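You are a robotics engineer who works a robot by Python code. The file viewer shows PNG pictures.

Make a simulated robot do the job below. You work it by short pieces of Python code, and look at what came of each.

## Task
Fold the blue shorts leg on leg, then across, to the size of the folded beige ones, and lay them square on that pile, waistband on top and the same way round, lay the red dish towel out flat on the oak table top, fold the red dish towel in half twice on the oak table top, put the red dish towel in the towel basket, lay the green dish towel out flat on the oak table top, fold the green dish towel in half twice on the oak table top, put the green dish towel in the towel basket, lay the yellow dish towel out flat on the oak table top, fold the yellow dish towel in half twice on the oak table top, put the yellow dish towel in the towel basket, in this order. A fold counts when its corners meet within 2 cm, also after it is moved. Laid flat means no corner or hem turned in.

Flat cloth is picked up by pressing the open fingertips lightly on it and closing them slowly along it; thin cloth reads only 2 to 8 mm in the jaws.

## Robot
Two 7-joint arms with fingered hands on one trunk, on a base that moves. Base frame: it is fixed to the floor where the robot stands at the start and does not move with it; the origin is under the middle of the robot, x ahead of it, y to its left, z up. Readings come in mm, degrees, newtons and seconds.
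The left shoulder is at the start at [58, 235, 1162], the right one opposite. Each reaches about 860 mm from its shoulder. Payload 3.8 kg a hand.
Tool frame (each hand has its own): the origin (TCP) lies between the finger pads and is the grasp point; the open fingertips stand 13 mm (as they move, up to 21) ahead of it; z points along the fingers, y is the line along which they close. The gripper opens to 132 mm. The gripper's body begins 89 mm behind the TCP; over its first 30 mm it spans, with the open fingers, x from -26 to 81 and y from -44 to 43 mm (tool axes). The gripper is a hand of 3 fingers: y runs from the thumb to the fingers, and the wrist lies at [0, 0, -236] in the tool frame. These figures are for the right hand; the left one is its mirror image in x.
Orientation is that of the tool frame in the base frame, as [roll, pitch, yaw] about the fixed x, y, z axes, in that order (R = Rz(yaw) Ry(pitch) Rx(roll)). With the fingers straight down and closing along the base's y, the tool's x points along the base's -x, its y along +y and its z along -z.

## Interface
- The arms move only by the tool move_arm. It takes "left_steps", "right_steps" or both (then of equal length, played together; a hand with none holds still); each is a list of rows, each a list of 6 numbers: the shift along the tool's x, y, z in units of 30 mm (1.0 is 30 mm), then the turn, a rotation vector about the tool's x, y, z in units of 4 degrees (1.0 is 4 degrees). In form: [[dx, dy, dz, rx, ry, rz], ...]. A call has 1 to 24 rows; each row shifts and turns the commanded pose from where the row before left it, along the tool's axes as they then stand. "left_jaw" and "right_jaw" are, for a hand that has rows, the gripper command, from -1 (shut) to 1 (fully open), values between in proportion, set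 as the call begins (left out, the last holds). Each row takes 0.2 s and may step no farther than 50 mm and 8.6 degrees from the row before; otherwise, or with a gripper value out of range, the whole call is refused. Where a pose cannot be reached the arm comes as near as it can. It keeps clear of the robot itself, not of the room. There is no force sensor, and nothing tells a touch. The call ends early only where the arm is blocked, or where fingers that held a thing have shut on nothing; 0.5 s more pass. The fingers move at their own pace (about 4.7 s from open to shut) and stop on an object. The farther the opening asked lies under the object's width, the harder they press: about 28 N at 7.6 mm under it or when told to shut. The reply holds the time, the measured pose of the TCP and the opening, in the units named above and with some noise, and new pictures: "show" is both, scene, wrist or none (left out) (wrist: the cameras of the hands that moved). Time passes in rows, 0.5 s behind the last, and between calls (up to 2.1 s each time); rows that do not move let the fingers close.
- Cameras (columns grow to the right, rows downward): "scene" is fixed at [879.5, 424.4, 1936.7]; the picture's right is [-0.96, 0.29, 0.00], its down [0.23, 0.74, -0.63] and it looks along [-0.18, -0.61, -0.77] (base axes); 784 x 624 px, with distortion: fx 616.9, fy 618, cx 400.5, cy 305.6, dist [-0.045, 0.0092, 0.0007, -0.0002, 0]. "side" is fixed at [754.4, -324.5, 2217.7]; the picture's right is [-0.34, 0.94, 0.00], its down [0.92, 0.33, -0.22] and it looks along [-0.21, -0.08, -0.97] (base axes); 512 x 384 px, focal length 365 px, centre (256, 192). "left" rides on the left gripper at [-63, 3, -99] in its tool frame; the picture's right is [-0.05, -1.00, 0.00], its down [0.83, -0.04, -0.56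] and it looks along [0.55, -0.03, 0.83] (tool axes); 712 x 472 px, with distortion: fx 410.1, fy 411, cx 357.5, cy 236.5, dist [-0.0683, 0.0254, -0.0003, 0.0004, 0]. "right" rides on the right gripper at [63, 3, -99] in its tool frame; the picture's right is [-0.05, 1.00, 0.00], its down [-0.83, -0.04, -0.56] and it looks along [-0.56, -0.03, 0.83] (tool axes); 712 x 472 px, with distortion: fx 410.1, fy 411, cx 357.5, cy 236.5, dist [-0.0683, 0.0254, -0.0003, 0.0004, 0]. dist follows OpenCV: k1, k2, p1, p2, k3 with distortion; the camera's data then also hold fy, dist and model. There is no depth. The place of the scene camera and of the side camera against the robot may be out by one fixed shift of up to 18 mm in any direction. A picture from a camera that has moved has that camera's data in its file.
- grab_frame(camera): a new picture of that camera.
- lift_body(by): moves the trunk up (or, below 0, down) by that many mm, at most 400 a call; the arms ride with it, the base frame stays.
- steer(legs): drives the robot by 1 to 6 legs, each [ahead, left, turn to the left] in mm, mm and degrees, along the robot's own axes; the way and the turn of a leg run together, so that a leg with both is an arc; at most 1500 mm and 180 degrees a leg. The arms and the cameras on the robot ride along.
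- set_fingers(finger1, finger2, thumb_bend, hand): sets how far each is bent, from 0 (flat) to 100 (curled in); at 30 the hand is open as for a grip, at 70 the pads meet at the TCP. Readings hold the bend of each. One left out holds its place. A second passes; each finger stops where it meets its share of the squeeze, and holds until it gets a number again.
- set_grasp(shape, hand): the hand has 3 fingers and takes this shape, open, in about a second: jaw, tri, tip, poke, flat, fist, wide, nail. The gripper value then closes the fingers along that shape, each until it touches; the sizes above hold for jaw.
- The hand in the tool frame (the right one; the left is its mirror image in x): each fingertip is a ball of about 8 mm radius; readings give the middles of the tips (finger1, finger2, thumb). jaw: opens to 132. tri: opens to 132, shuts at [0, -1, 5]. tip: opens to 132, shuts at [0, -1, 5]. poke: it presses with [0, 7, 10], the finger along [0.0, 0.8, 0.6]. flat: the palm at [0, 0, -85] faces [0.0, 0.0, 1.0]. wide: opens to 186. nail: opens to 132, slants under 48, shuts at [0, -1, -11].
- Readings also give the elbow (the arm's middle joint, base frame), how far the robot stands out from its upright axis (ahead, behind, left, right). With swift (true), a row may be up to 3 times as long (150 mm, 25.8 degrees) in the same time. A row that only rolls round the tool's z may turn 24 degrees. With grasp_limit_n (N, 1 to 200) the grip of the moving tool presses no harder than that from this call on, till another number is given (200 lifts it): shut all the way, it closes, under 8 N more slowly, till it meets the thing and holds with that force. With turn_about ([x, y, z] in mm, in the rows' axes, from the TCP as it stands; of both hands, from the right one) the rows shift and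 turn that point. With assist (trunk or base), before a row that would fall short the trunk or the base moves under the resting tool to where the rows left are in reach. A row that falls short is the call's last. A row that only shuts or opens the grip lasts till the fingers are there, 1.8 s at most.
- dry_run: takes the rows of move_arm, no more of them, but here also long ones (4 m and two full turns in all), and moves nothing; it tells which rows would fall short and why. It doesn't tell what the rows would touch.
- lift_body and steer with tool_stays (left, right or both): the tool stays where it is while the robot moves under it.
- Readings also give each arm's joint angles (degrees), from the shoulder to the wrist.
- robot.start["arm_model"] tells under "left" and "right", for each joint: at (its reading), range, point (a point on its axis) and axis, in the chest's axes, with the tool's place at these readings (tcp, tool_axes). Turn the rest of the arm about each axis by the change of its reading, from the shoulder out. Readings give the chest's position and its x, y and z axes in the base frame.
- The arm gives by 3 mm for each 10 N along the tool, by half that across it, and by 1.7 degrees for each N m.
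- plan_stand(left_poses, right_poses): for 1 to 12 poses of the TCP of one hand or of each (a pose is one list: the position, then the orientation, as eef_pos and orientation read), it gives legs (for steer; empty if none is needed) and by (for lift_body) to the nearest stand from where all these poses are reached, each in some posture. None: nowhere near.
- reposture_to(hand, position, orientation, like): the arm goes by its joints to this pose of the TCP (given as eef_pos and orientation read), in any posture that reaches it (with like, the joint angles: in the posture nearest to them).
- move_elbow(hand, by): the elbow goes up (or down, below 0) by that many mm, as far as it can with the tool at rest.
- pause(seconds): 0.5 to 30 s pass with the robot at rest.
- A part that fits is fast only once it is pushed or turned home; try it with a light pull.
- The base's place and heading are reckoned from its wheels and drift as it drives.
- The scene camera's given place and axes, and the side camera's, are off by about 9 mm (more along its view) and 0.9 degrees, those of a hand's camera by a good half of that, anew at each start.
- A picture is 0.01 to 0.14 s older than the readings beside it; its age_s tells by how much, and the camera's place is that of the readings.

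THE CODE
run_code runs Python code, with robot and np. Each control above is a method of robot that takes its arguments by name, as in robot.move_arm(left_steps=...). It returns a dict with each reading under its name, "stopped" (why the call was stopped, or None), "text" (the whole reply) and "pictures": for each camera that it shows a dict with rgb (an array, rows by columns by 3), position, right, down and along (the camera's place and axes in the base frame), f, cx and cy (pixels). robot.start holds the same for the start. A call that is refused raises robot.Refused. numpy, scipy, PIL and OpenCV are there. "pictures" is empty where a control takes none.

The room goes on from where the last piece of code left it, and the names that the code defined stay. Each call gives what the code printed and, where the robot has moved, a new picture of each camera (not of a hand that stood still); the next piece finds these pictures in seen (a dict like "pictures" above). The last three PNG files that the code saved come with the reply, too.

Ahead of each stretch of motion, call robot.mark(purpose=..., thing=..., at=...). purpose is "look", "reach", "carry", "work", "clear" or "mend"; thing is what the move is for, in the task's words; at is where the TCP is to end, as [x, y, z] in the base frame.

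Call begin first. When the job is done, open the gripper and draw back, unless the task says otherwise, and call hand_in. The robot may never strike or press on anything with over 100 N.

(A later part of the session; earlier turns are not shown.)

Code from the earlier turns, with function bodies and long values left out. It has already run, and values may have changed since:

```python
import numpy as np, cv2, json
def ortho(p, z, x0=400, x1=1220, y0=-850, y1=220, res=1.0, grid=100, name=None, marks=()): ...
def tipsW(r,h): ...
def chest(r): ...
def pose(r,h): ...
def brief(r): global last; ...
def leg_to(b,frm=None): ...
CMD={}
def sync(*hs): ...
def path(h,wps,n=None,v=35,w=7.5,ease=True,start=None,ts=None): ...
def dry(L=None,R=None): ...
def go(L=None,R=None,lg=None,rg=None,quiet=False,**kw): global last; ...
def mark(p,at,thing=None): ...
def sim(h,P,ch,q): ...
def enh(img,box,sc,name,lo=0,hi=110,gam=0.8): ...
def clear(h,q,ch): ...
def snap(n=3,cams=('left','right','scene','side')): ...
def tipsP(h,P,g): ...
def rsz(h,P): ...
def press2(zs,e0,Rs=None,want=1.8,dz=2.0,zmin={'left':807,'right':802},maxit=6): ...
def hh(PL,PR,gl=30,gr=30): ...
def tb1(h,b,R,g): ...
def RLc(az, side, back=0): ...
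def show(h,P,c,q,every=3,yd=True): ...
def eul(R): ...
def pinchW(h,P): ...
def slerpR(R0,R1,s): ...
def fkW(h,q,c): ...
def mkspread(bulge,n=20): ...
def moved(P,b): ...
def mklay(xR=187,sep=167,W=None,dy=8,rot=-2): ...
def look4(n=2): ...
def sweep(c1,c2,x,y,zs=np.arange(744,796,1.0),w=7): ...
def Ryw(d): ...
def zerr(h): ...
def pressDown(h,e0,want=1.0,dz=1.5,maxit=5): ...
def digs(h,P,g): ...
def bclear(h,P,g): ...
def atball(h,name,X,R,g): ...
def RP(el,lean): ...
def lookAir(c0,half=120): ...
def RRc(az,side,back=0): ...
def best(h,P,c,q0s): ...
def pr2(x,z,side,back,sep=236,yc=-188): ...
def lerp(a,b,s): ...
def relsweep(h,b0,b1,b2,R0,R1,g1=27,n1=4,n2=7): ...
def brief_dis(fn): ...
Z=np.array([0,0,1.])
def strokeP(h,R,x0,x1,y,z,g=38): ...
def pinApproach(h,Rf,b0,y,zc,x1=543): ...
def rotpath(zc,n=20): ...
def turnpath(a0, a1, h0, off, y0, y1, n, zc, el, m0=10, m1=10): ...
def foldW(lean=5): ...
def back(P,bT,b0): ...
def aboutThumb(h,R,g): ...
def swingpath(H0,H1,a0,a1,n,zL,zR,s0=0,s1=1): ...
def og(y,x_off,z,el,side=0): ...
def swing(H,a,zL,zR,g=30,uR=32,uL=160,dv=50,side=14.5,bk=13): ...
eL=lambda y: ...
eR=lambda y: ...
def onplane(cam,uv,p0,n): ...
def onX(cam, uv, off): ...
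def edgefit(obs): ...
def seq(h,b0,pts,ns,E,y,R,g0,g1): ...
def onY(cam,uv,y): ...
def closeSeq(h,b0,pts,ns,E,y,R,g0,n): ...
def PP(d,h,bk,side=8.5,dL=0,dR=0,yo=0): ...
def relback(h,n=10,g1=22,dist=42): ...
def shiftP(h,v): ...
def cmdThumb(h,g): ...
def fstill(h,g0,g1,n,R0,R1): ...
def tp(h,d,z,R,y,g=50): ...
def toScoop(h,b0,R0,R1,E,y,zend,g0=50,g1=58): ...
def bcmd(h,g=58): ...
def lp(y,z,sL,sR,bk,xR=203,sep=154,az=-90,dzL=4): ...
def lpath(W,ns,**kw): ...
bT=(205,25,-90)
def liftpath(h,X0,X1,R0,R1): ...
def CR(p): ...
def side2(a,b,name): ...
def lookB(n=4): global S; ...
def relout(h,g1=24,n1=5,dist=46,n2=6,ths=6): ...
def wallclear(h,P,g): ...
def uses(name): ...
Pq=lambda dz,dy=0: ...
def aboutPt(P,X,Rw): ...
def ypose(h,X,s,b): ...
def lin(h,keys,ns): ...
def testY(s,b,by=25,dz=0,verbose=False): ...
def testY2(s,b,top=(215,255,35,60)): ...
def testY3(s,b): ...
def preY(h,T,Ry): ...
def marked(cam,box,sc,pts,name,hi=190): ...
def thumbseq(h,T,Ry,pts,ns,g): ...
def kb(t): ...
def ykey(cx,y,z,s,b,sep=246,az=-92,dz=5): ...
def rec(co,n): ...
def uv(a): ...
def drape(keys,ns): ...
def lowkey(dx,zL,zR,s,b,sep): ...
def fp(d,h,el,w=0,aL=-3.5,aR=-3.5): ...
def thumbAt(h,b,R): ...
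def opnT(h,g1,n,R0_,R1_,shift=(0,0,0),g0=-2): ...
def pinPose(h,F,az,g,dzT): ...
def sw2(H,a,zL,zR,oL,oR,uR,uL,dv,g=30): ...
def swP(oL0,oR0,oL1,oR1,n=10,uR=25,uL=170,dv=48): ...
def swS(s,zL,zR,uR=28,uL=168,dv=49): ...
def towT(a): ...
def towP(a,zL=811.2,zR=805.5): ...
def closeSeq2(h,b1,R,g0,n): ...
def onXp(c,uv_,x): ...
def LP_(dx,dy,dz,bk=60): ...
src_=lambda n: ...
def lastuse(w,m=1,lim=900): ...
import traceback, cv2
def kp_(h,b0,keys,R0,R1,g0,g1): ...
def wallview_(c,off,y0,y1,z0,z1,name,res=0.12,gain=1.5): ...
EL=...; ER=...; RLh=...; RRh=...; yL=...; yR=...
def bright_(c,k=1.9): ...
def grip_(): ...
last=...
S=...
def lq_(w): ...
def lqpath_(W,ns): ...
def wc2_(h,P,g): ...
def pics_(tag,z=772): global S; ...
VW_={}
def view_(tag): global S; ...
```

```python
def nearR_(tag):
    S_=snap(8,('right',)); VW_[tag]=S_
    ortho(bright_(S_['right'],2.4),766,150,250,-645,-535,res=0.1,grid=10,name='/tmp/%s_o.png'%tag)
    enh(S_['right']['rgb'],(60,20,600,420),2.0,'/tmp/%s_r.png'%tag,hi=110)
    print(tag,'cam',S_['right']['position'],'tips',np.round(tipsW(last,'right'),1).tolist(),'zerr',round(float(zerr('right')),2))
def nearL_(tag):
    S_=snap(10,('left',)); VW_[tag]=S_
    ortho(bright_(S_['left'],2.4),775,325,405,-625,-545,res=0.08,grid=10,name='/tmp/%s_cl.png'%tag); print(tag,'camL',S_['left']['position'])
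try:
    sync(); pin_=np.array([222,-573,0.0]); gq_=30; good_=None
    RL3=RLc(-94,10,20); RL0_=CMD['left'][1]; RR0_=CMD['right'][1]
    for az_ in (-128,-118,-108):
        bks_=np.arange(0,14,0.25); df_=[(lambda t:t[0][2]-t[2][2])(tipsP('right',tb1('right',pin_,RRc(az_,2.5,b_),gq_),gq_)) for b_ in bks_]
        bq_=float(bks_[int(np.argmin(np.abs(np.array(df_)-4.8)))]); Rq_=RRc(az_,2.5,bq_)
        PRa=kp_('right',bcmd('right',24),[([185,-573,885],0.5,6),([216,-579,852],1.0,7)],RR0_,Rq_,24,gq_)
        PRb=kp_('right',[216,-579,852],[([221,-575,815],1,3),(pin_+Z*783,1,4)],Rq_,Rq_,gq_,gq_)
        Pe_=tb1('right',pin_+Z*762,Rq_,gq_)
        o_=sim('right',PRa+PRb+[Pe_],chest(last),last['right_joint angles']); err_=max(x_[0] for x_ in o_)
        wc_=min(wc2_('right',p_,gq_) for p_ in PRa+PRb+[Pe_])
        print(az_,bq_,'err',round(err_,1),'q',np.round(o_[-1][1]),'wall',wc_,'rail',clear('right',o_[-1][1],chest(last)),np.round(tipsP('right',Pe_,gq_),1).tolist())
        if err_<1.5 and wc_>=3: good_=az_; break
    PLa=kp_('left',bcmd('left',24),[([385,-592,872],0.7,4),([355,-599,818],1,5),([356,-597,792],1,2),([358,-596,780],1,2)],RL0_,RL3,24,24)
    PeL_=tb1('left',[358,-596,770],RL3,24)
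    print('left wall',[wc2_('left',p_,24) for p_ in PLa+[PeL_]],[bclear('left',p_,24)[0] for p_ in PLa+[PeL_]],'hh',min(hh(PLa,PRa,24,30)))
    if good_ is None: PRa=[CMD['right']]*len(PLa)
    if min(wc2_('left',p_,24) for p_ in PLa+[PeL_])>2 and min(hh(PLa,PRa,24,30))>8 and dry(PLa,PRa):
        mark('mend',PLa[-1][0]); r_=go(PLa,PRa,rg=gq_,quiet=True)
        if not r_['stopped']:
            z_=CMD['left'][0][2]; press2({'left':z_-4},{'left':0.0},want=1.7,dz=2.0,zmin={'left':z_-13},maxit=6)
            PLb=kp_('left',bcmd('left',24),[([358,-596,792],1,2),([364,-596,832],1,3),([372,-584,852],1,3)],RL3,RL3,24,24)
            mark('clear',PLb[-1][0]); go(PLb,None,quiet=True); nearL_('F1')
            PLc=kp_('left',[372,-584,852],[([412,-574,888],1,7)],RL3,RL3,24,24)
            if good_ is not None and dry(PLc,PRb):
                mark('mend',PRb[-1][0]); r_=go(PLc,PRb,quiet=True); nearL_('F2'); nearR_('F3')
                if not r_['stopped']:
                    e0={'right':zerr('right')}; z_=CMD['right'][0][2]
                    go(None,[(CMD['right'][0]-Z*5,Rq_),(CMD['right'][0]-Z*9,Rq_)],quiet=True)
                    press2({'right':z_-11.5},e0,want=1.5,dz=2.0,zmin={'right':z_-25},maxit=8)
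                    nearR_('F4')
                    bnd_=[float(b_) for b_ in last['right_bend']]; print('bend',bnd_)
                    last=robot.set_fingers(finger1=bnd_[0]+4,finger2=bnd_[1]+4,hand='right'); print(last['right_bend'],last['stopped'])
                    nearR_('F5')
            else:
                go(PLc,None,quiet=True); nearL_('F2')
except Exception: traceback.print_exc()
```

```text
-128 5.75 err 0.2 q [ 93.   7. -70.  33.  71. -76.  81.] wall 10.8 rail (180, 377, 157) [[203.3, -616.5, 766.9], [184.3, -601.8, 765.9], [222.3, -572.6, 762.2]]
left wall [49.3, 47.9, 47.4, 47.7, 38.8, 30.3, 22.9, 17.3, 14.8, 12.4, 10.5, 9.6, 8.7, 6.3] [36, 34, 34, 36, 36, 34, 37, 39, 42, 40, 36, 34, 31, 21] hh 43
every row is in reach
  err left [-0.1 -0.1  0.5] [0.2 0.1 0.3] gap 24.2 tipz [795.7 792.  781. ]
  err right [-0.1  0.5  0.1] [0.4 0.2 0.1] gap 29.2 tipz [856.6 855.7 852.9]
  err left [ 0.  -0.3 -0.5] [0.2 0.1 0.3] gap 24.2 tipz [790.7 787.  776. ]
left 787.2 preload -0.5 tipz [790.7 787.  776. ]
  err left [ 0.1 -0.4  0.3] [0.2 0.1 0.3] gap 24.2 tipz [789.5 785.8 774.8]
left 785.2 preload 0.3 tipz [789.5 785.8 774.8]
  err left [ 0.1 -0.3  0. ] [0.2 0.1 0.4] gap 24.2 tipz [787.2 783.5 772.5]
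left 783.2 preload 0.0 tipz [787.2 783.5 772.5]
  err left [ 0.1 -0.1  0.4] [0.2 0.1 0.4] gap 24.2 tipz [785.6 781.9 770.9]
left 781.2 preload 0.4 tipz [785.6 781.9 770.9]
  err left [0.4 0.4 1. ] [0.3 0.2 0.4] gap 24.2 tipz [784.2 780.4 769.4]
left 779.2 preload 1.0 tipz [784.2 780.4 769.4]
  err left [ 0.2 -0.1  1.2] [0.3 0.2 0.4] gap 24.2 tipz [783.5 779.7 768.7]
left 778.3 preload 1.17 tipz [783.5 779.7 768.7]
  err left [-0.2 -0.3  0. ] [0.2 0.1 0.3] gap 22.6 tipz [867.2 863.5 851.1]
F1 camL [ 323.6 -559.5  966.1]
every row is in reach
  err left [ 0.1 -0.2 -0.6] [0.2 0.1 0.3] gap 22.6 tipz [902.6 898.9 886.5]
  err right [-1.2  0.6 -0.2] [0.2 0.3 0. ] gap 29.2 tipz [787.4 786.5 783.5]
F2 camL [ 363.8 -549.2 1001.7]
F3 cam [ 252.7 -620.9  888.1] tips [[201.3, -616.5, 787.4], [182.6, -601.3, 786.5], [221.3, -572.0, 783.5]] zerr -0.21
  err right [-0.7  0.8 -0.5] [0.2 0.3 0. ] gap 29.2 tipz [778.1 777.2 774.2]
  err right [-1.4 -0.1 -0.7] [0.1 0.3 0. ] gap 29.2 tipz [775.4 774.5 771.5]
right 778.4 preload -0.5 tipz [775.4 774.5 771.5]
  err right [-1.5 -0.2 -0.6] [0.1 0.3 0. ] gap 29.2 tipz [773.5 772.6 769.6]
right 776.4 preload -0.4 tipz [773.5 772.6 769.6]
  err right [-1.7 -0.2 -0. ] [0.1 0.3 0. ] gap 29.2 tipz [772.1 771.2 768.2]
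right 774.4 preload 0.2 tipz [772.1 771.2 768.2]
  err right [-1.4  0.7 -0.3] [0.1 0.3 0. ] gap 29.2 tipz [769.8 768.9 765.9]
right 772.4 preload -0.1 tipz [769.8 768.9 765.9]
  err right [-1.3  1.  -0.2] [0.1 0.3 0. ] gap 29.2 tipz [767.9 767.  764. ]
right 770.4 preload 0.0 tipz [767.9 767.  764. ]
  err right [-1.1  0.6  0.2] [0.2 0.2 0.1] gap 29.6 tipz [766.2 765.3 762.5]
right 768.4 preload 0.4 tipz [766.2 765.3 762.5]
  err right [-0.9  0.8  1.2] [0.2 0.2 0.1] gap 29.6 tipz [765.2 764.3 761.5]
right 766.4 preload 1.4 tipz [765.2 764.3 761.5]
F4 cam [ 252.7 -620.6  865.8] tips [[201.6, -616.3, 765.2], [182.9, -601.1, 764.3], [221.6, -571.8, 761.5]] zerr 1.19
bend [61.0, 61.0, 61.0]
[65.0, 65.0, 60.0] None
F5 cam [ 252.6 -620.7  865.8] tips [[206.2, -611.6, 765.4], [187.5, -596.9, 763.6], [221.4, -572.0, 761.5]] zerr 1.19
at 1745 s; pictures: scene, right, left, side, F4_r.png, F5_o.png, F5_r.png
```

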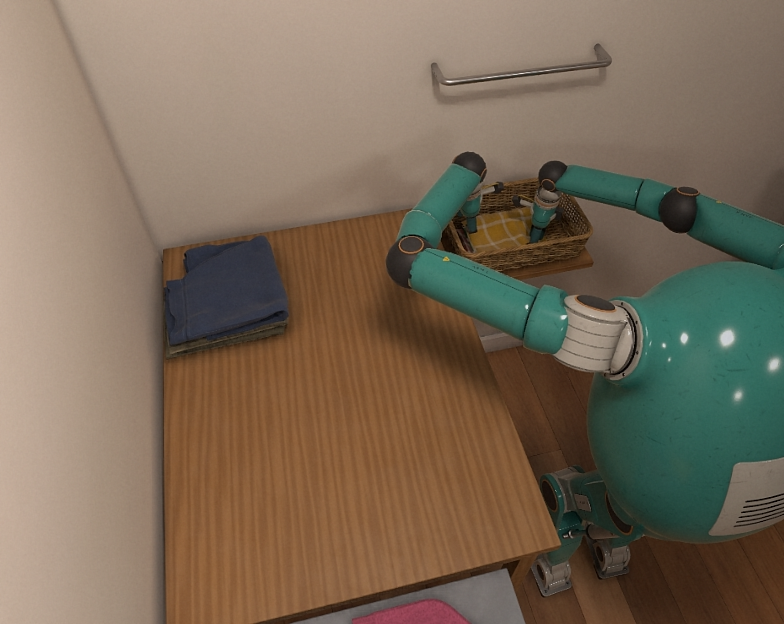

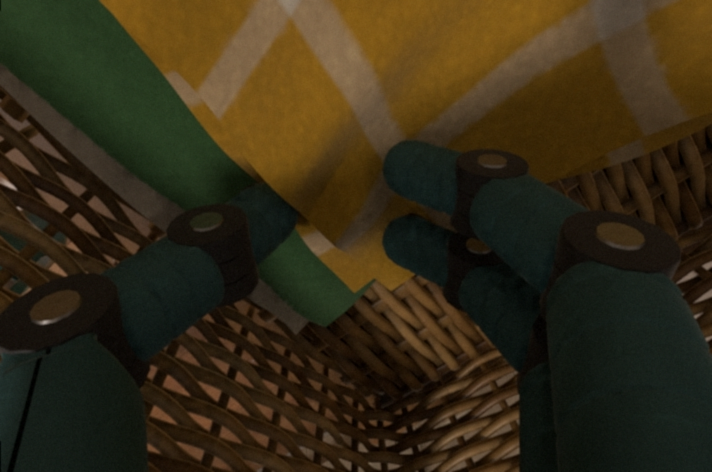

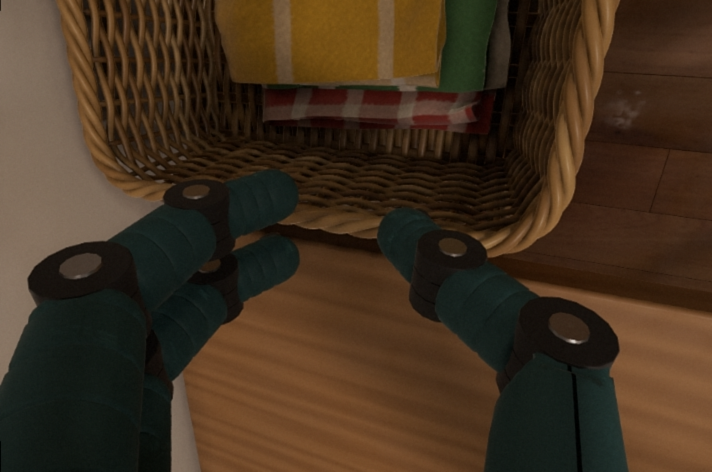

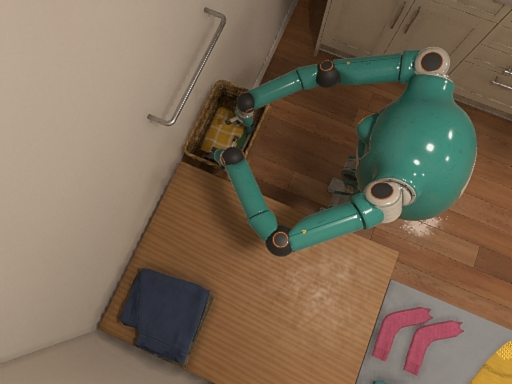

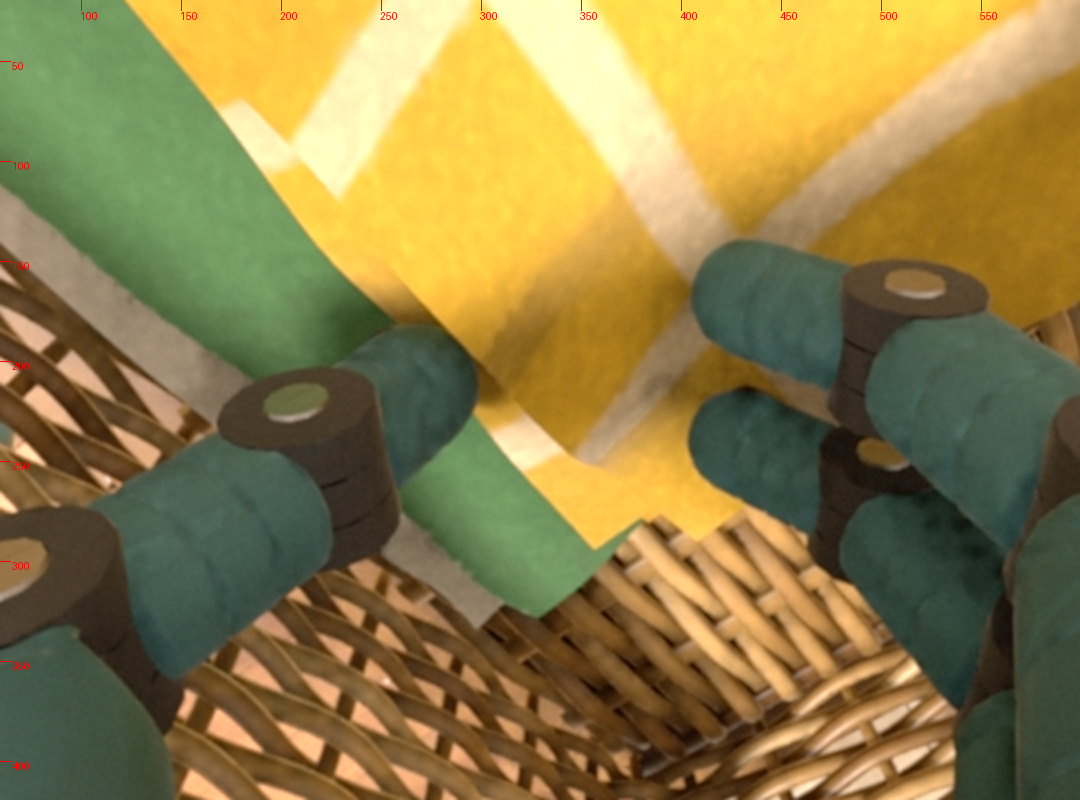

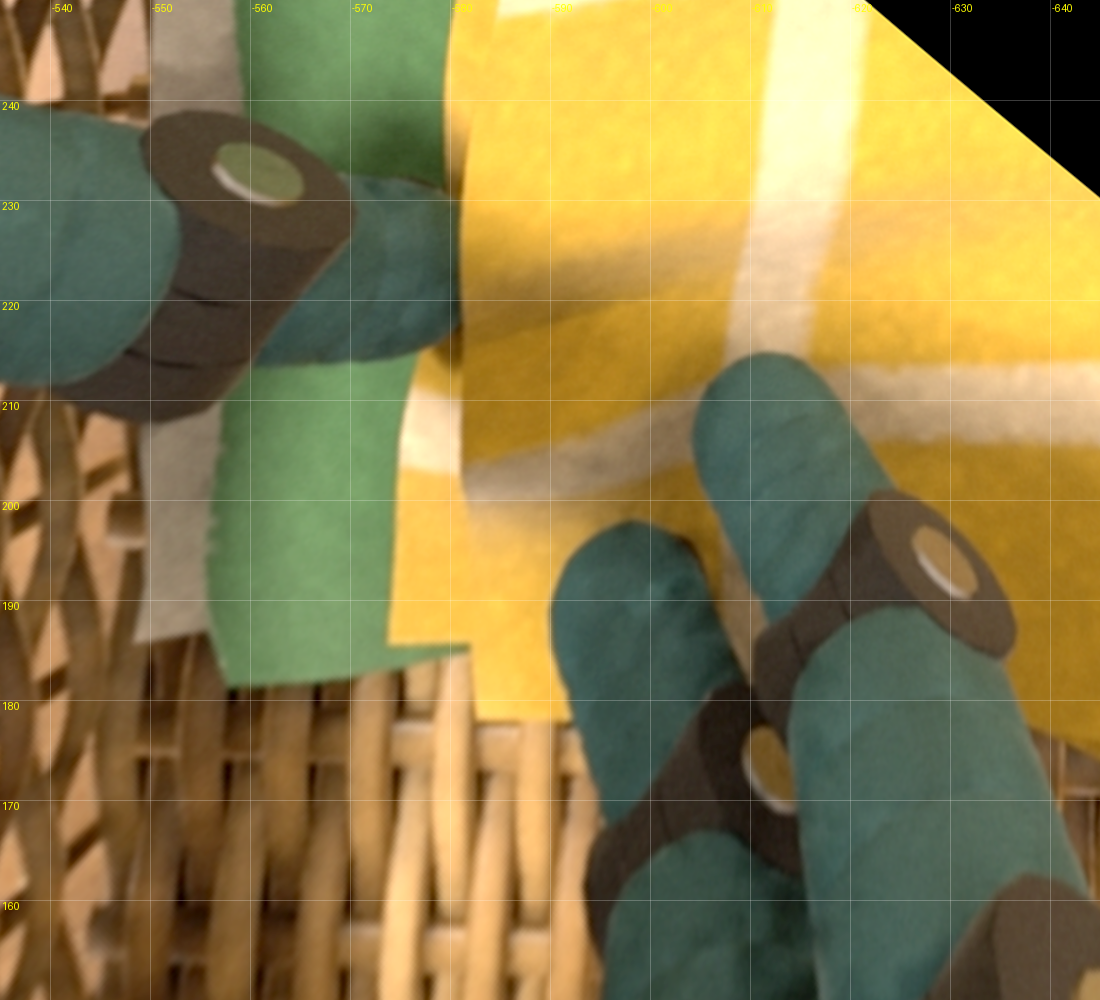

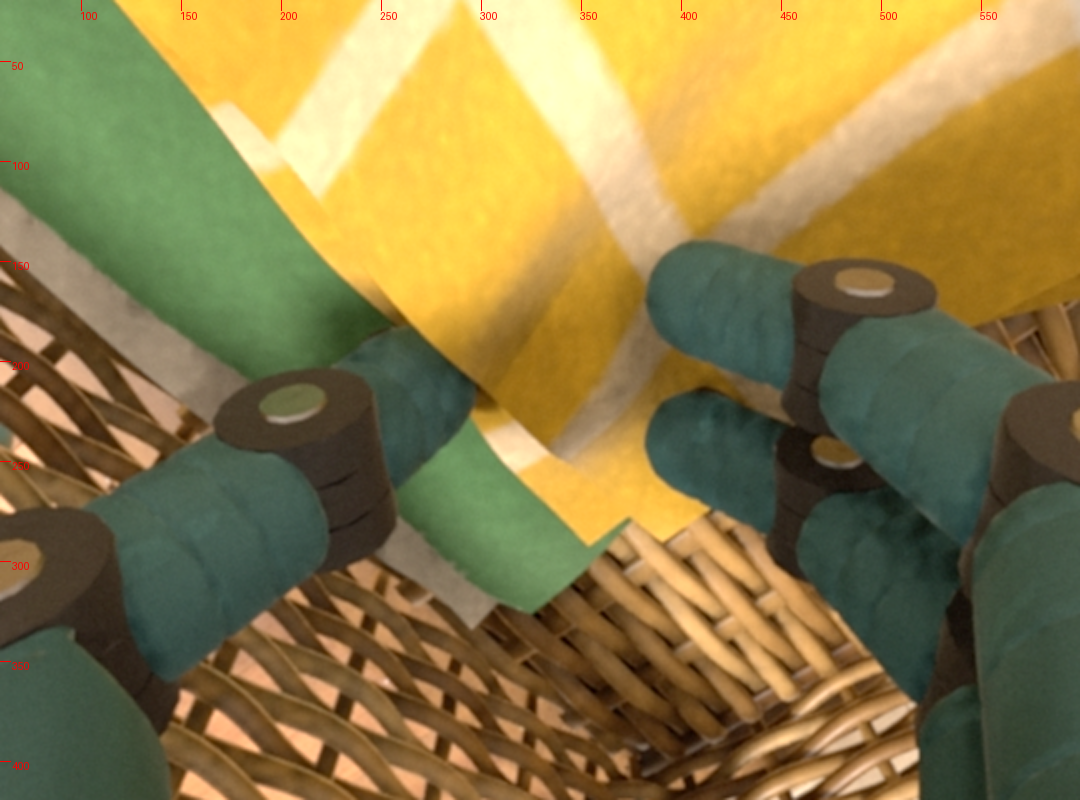

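View /tmp/F4_o.png

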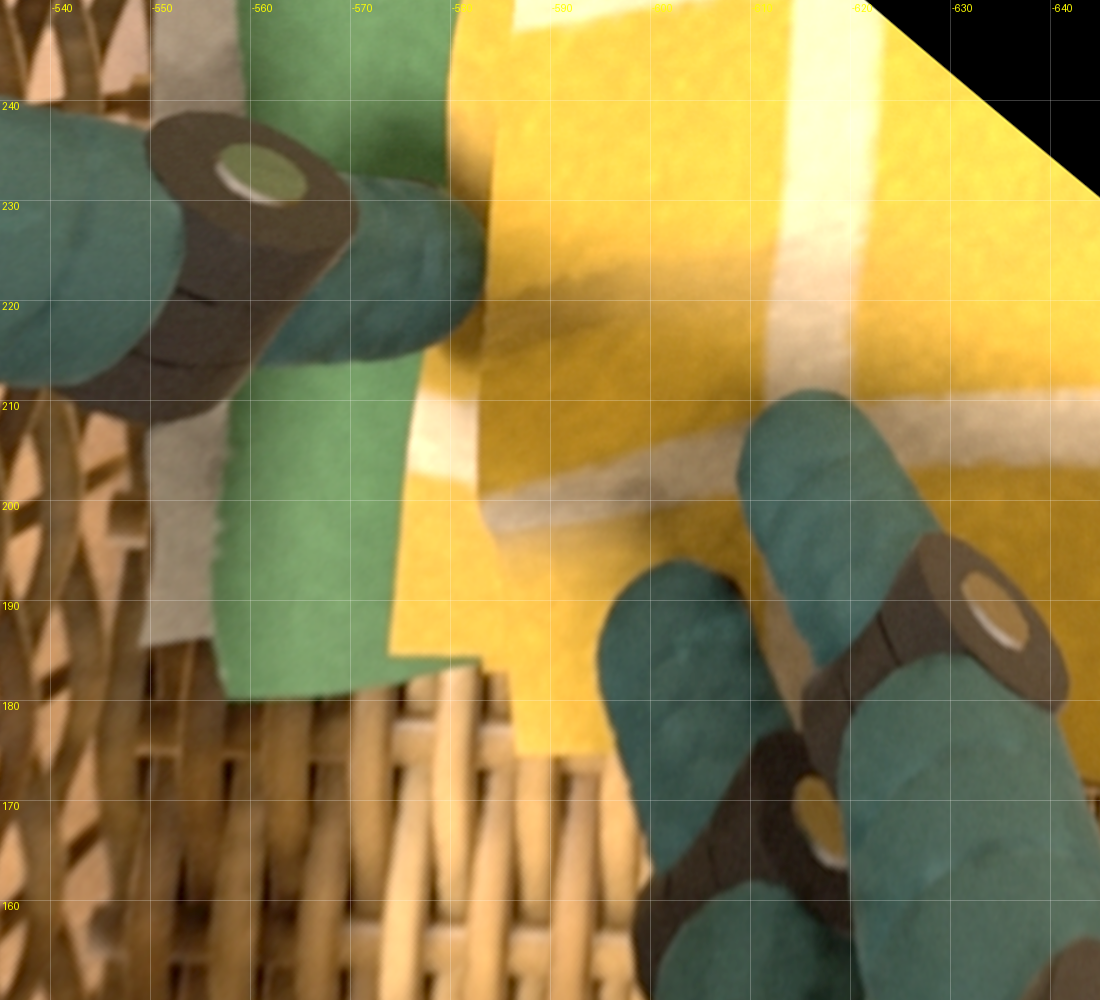

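View /tmp/F3_o.png

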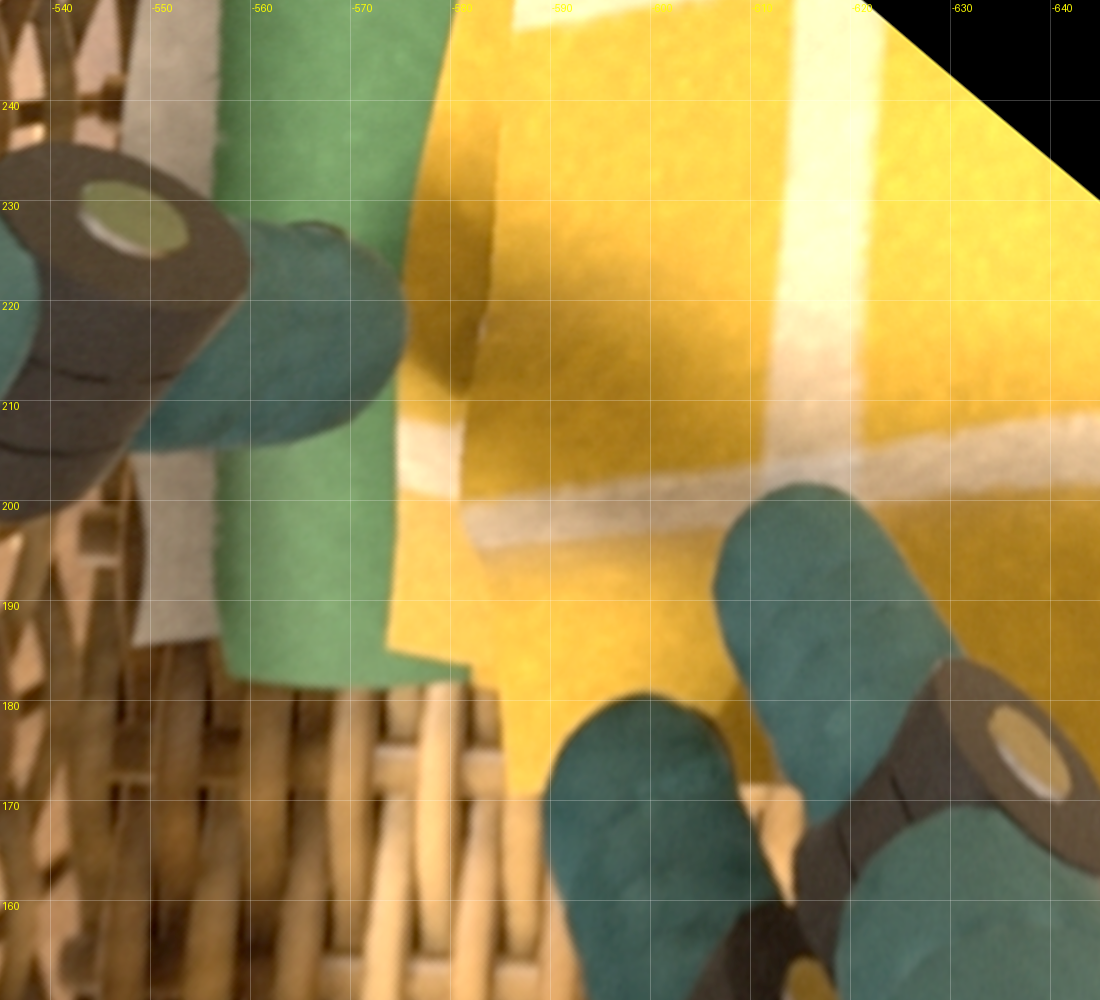

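View /tmp/F1_cl.png

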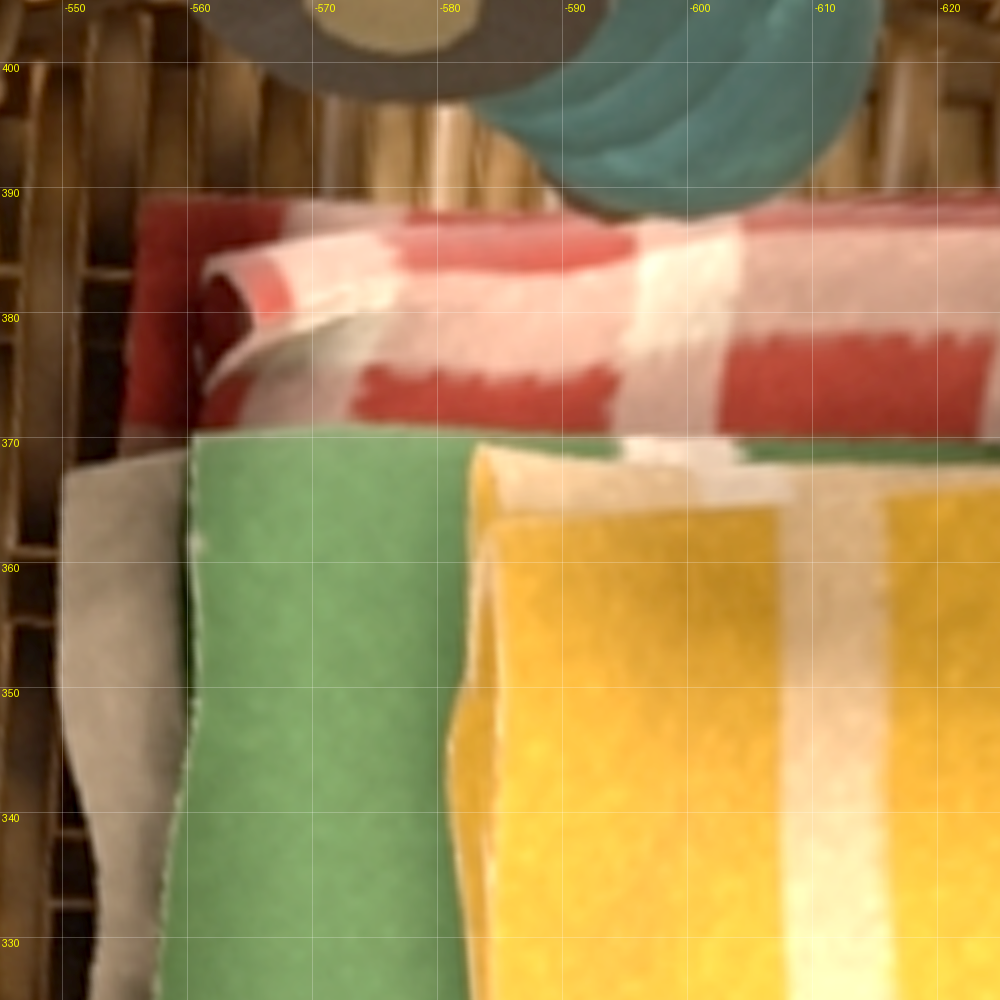

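View /tmp/F2_cl.png

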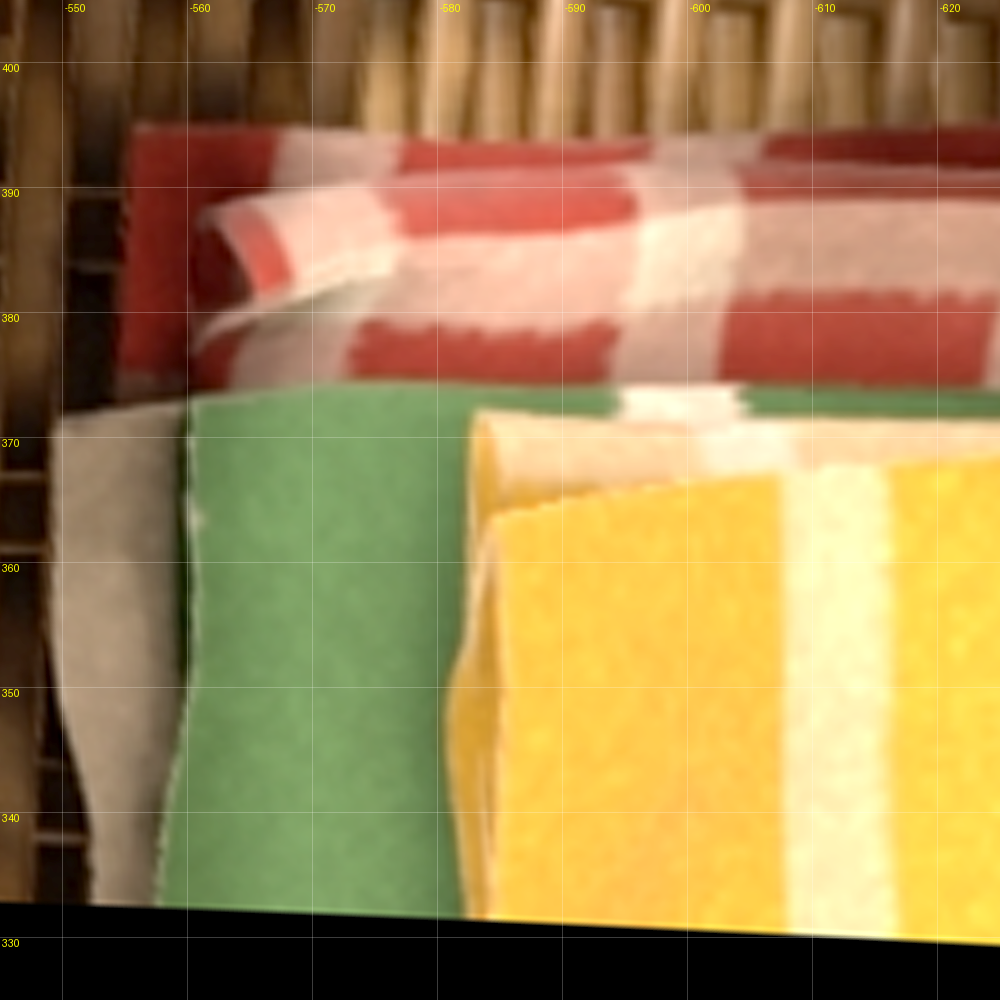

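```python
try:
    mark('mend',CMD['right'][0])
    bnd_=[float(b_) for b_ in last['right_bend']]
    last=robot.set_fingers(finger1=bnd_[0]+2,finger2=bnd_[1]+2,hand='right'); print(last['right_bend'],last['stopped'])
    nearR_('G1')
    p_,R_=CMD['right']
    PR=[(p_+np.array(d_,float),R_) for d_ in [(0,0,3),(0.7,1,6),(1.8,2.8,10),(2.6,4.2,16),(2.6,4.2,26),(1.5,2,38)]]
    print([wc2_('right',q_,30) for q_ in PR])
    mark('clear',PR[-1][0]); r_=go(None,PR,quiet=True); nearR_('G2')
    if not r_['stopped']:
        RE_=RRc(-94,8.5,35)
        PR=kp_('right',bcmd('right',30),[([220,-577,828],0.03,2),([210,-579,856],0.25,4),([176.5,-568,874],1,7)],R_,RE_,30,30)
        print([wc2_('right',q_,30) for q_ in PR],min(hh([CMD['left']]*len(PR),PR,24,30)))
        if dry(None,PR):
            mark('clear',PR[-1][0]); r_=go(None,PR,rg=30,quiet=True); view_('G3')
            PR=path('right',[(CMD['right'][0]+np.array([-34,8,16]),RE_)],n=4)
            mark('clear',PR[-1][0]); go(None,PR,quiet=True); view_('G4')
            ortho(bright_(VW_['G3']['right'],2.2),775,150,230,-605,-525,res=0.08,grid=10,name='/tmp/G3_c.png')
            ortho(bright_(VW_['G4']['right'],2.2),775,150,230,-605,-525,res=0.08,grid=10,name='/tmp/G4_c.png')
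except Exception: traceback.print_exc()
```

```text
[66.0, 66.0, 60.0] None
G1 cam [ 252.5 -620.8  865.9] tips [[207.4, -609.1, 764.1], [187.9, -594.3, 764.3], [221.3, -572.1, 761.6]] zerr 1.39
[10.8, 10.0, 8.4, 7.3, 7.9, 10.9]
  err right [-0.9  0.3 -0.2] [ 0.1  0.3 -0.1] gap 24.2 tipz [801.5 799.9 798. ]
G2 cam [ 254.2 -619.   902.5] tips [[210.1, -606.8, 801.5], [190.7, -592.6, 799.9], [223.1, -570.4, 798.0]] zerr -0.21
[16.3, 27.3, 31.0, 35.2, 39.3, 42.2, 41.1, 40.2, 39.5, 38.9, 38.6, 38.5, 38.6] 80
every row is in reach
  err right [-0.7  0.4  0.1] [ 0.3 -0.   0.2] gap 30.4 tipz [901.1 899.  874.6]
G3 cams [ 363.8 -549.2 1001.4] [ 221.4 -533.   979.9]
  err right [-0.5 -0.1 -0.5] [ 0.4 -0.   0. ] gap 30.4 tipz [916.4 914.3 890. ]
G4 cams [ 363.9 -549.2 1001.3] [ 187.5 -525.6  995.4]
at 1752 s; pictures: scene, right, side, G4_l.png, G3_c.png, G4_c.png
```

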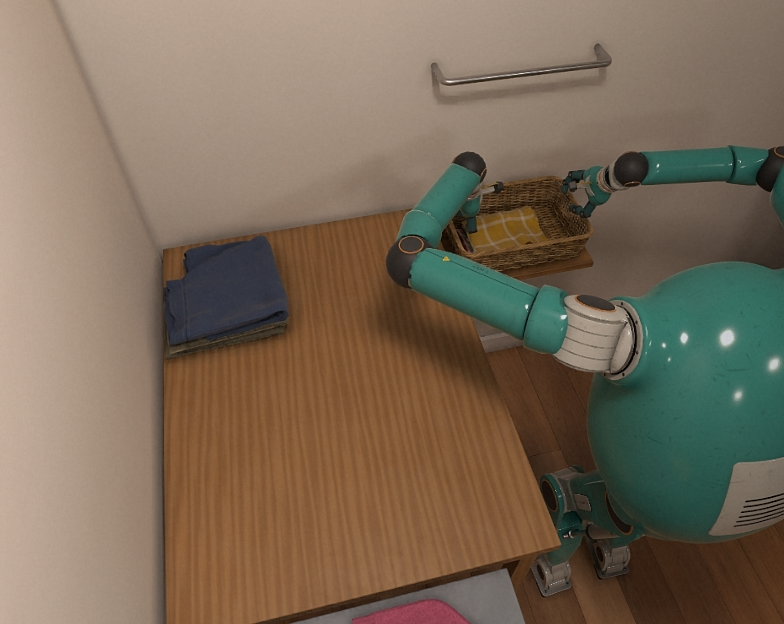

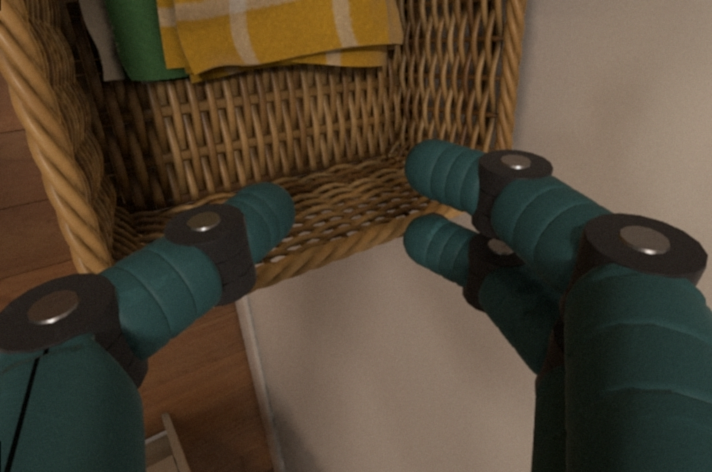

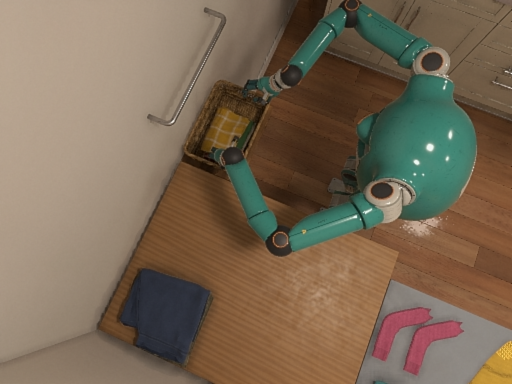

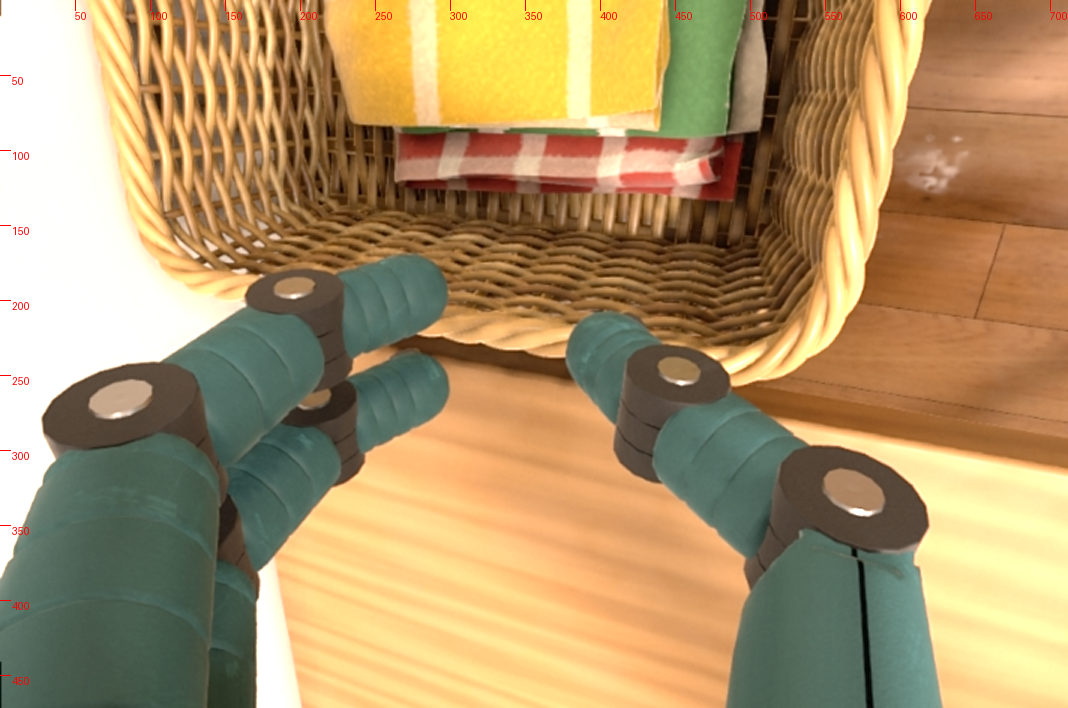

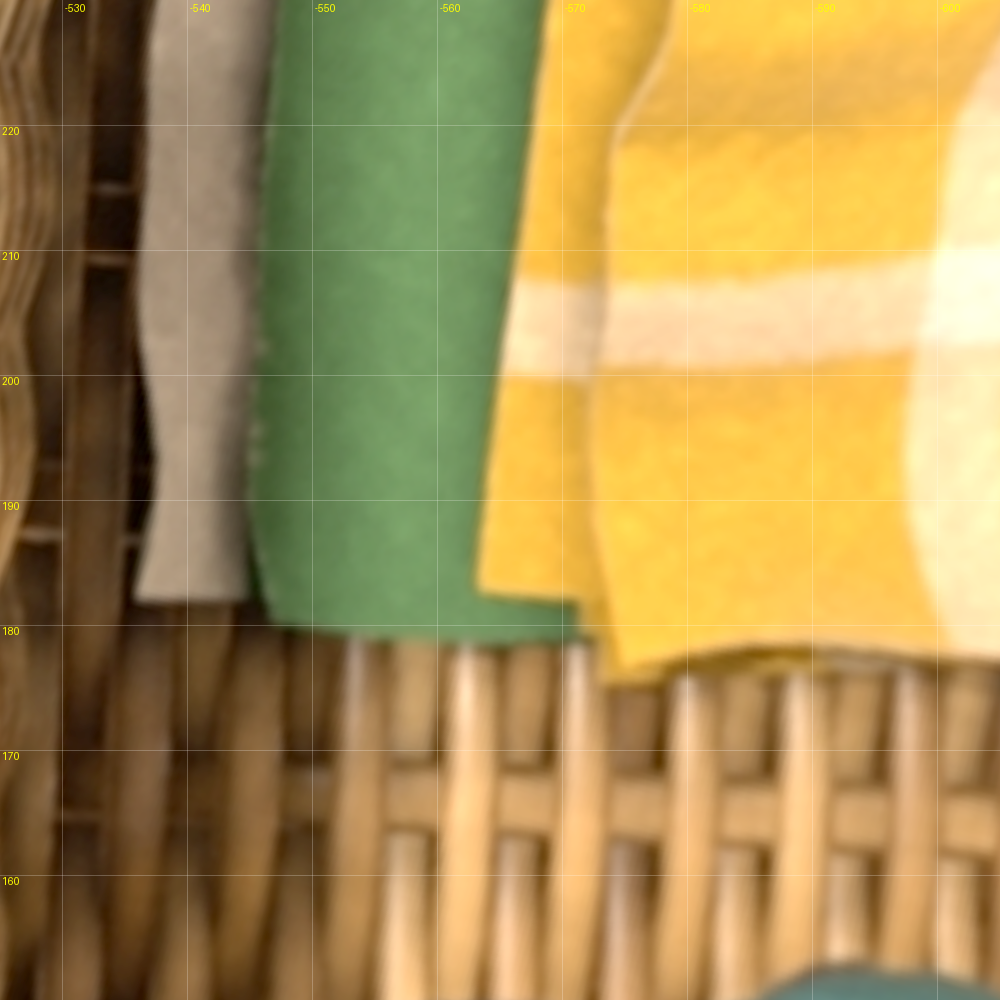

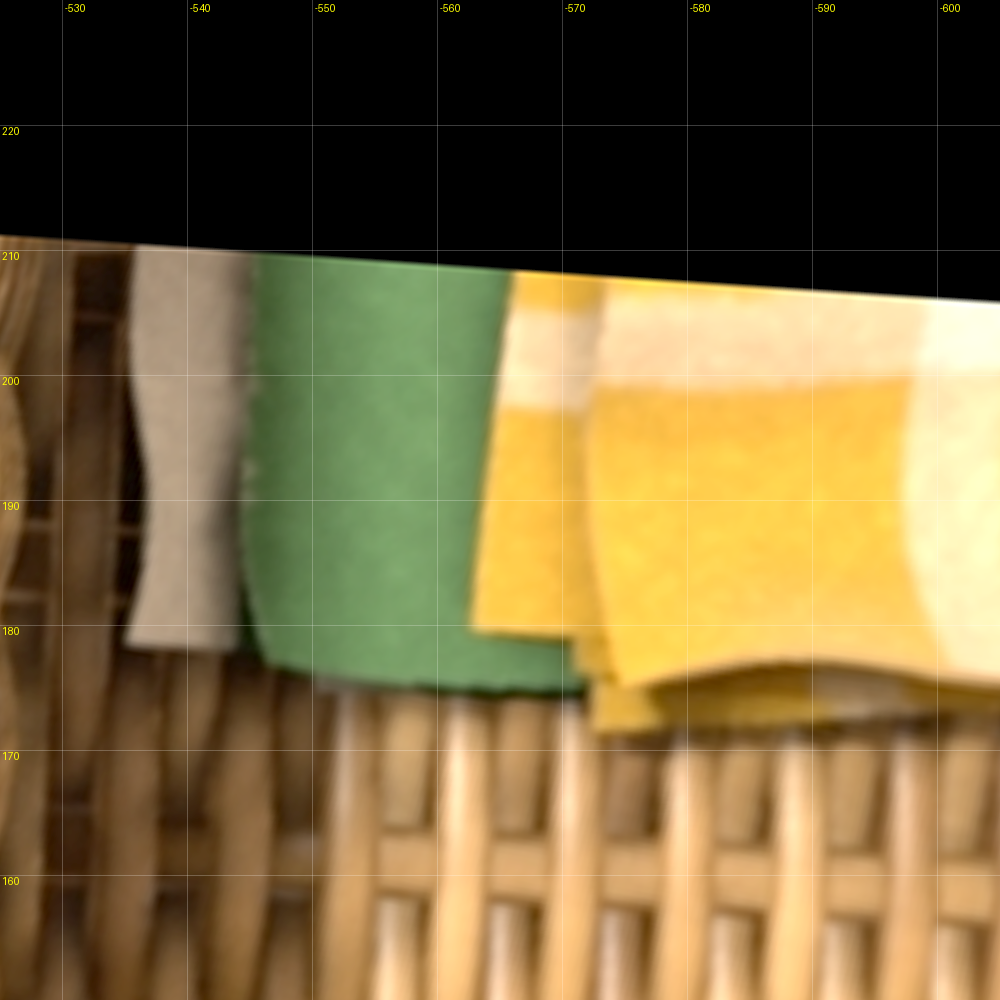

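```python
try:
    sync()
    PL=path('left',[(CMD['left'][0]+np.array([0,30,55]),CMD['left'][1]),(np.array([405,-410,1010.]),RLc(-94,12,28))],n=11)
    PR=path('right',[(CMD['right'][0]+np.array([0,30,55]),CMD['right'][1]),(np.array([110,-405,1010.]),RRc(-94,12,28))],n=11)
    print(rsz('left',PL)[0],min(hh(PL,PR,90,90)))
    show('right',PR,chest(last),last['right_joint angles'],6,yd=False); show('left',PL,chest(last),last['left_joint angles'],6,yd=False)
    if dry(PL,PR):
        mark('clear',PR[-1][0]); go(PL,PR,lg=90,rg=90)
except Exception: traceback.print_exc()
try:
    S=snap(12)
    enh(S['side']['rgb'],(105,255,225,375),7.5,'/tmp/H_shorts_side.png',hi=170)
    enh(S['scene']['rgb'],(150,220,310,370),6,'/tmp/H_shorts.png',hi=150)
    enh(S['scene']['rgb'],(430,160,610,290),5.5,'/tmp/H_basket.png',hi=170)
    enh(S['side']['rgb'],(175,72,285,182),8,'/tmp/H_side.png',hi=170)
except Exception: traceback.print_exc()
```

```text
[12, 24, 21, 19, 20, 21, 22, 24, 25, 27, 14] 135
r 5 0.0 [100.  53. -70. 116.  63. -79.  87.] el [-187. -313. 1178.] tcp [ 135. -506.  987.] 139 (260, 382, 337)
r 10 0.1 [100.  63. -64. 136.  72. -83.  96.] el [-230. -283. 1199.] tcp [ 110. -405. 1010.] 240 (344, 410, 421)
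l 5 0.1 [ 82.  79. -54. 114.  84. -72.  52.] el [ 694. -244. 1173.] tcp [ 411. -517.  984.] 131 (226, 497, 305)
l 10 0.0 [ 79.  95. -48. 140.  83. -67.  67.] el [ 730. -174. 1213.] tcp [ 405. -410. 1010.] 236 (352, 570, 430)
every row is in reach
t 1754.3 stopped None base [203.1, 22.5, -92.3] chest [203.3, 7.1, 1147.3] trunk [-443.0, 39.0]
  left [404.6, -409.5, 1009.1] [151.2, 10.4, -9.5] gap 87.8 q [ 79.  94. -48. 140.  83. -67.  68.] el [ 730. -174. 1212.]
  right [110.2, -404.5, 1009.6] [151.3, -10.4, 1.7] gap 86.2 q [100.  62. -64. 136.  72. -83.  96.] el [-229. -283. 1199.]
  err left [-0.4  0.5 -0.9] [-0.3 -0.1  0.2] gap 87.8 tipz [1031.6 1026.7  979.6]
  err right [ 0.2  0.5 -0.4] [-0.2  0.2 -0. ] gap 86.2 tipz [1033.  1027.7  981.4]
at 1754 s; pictures: scene, right, left, side, H_shorts.png, H_basket.png, H_side.png
```

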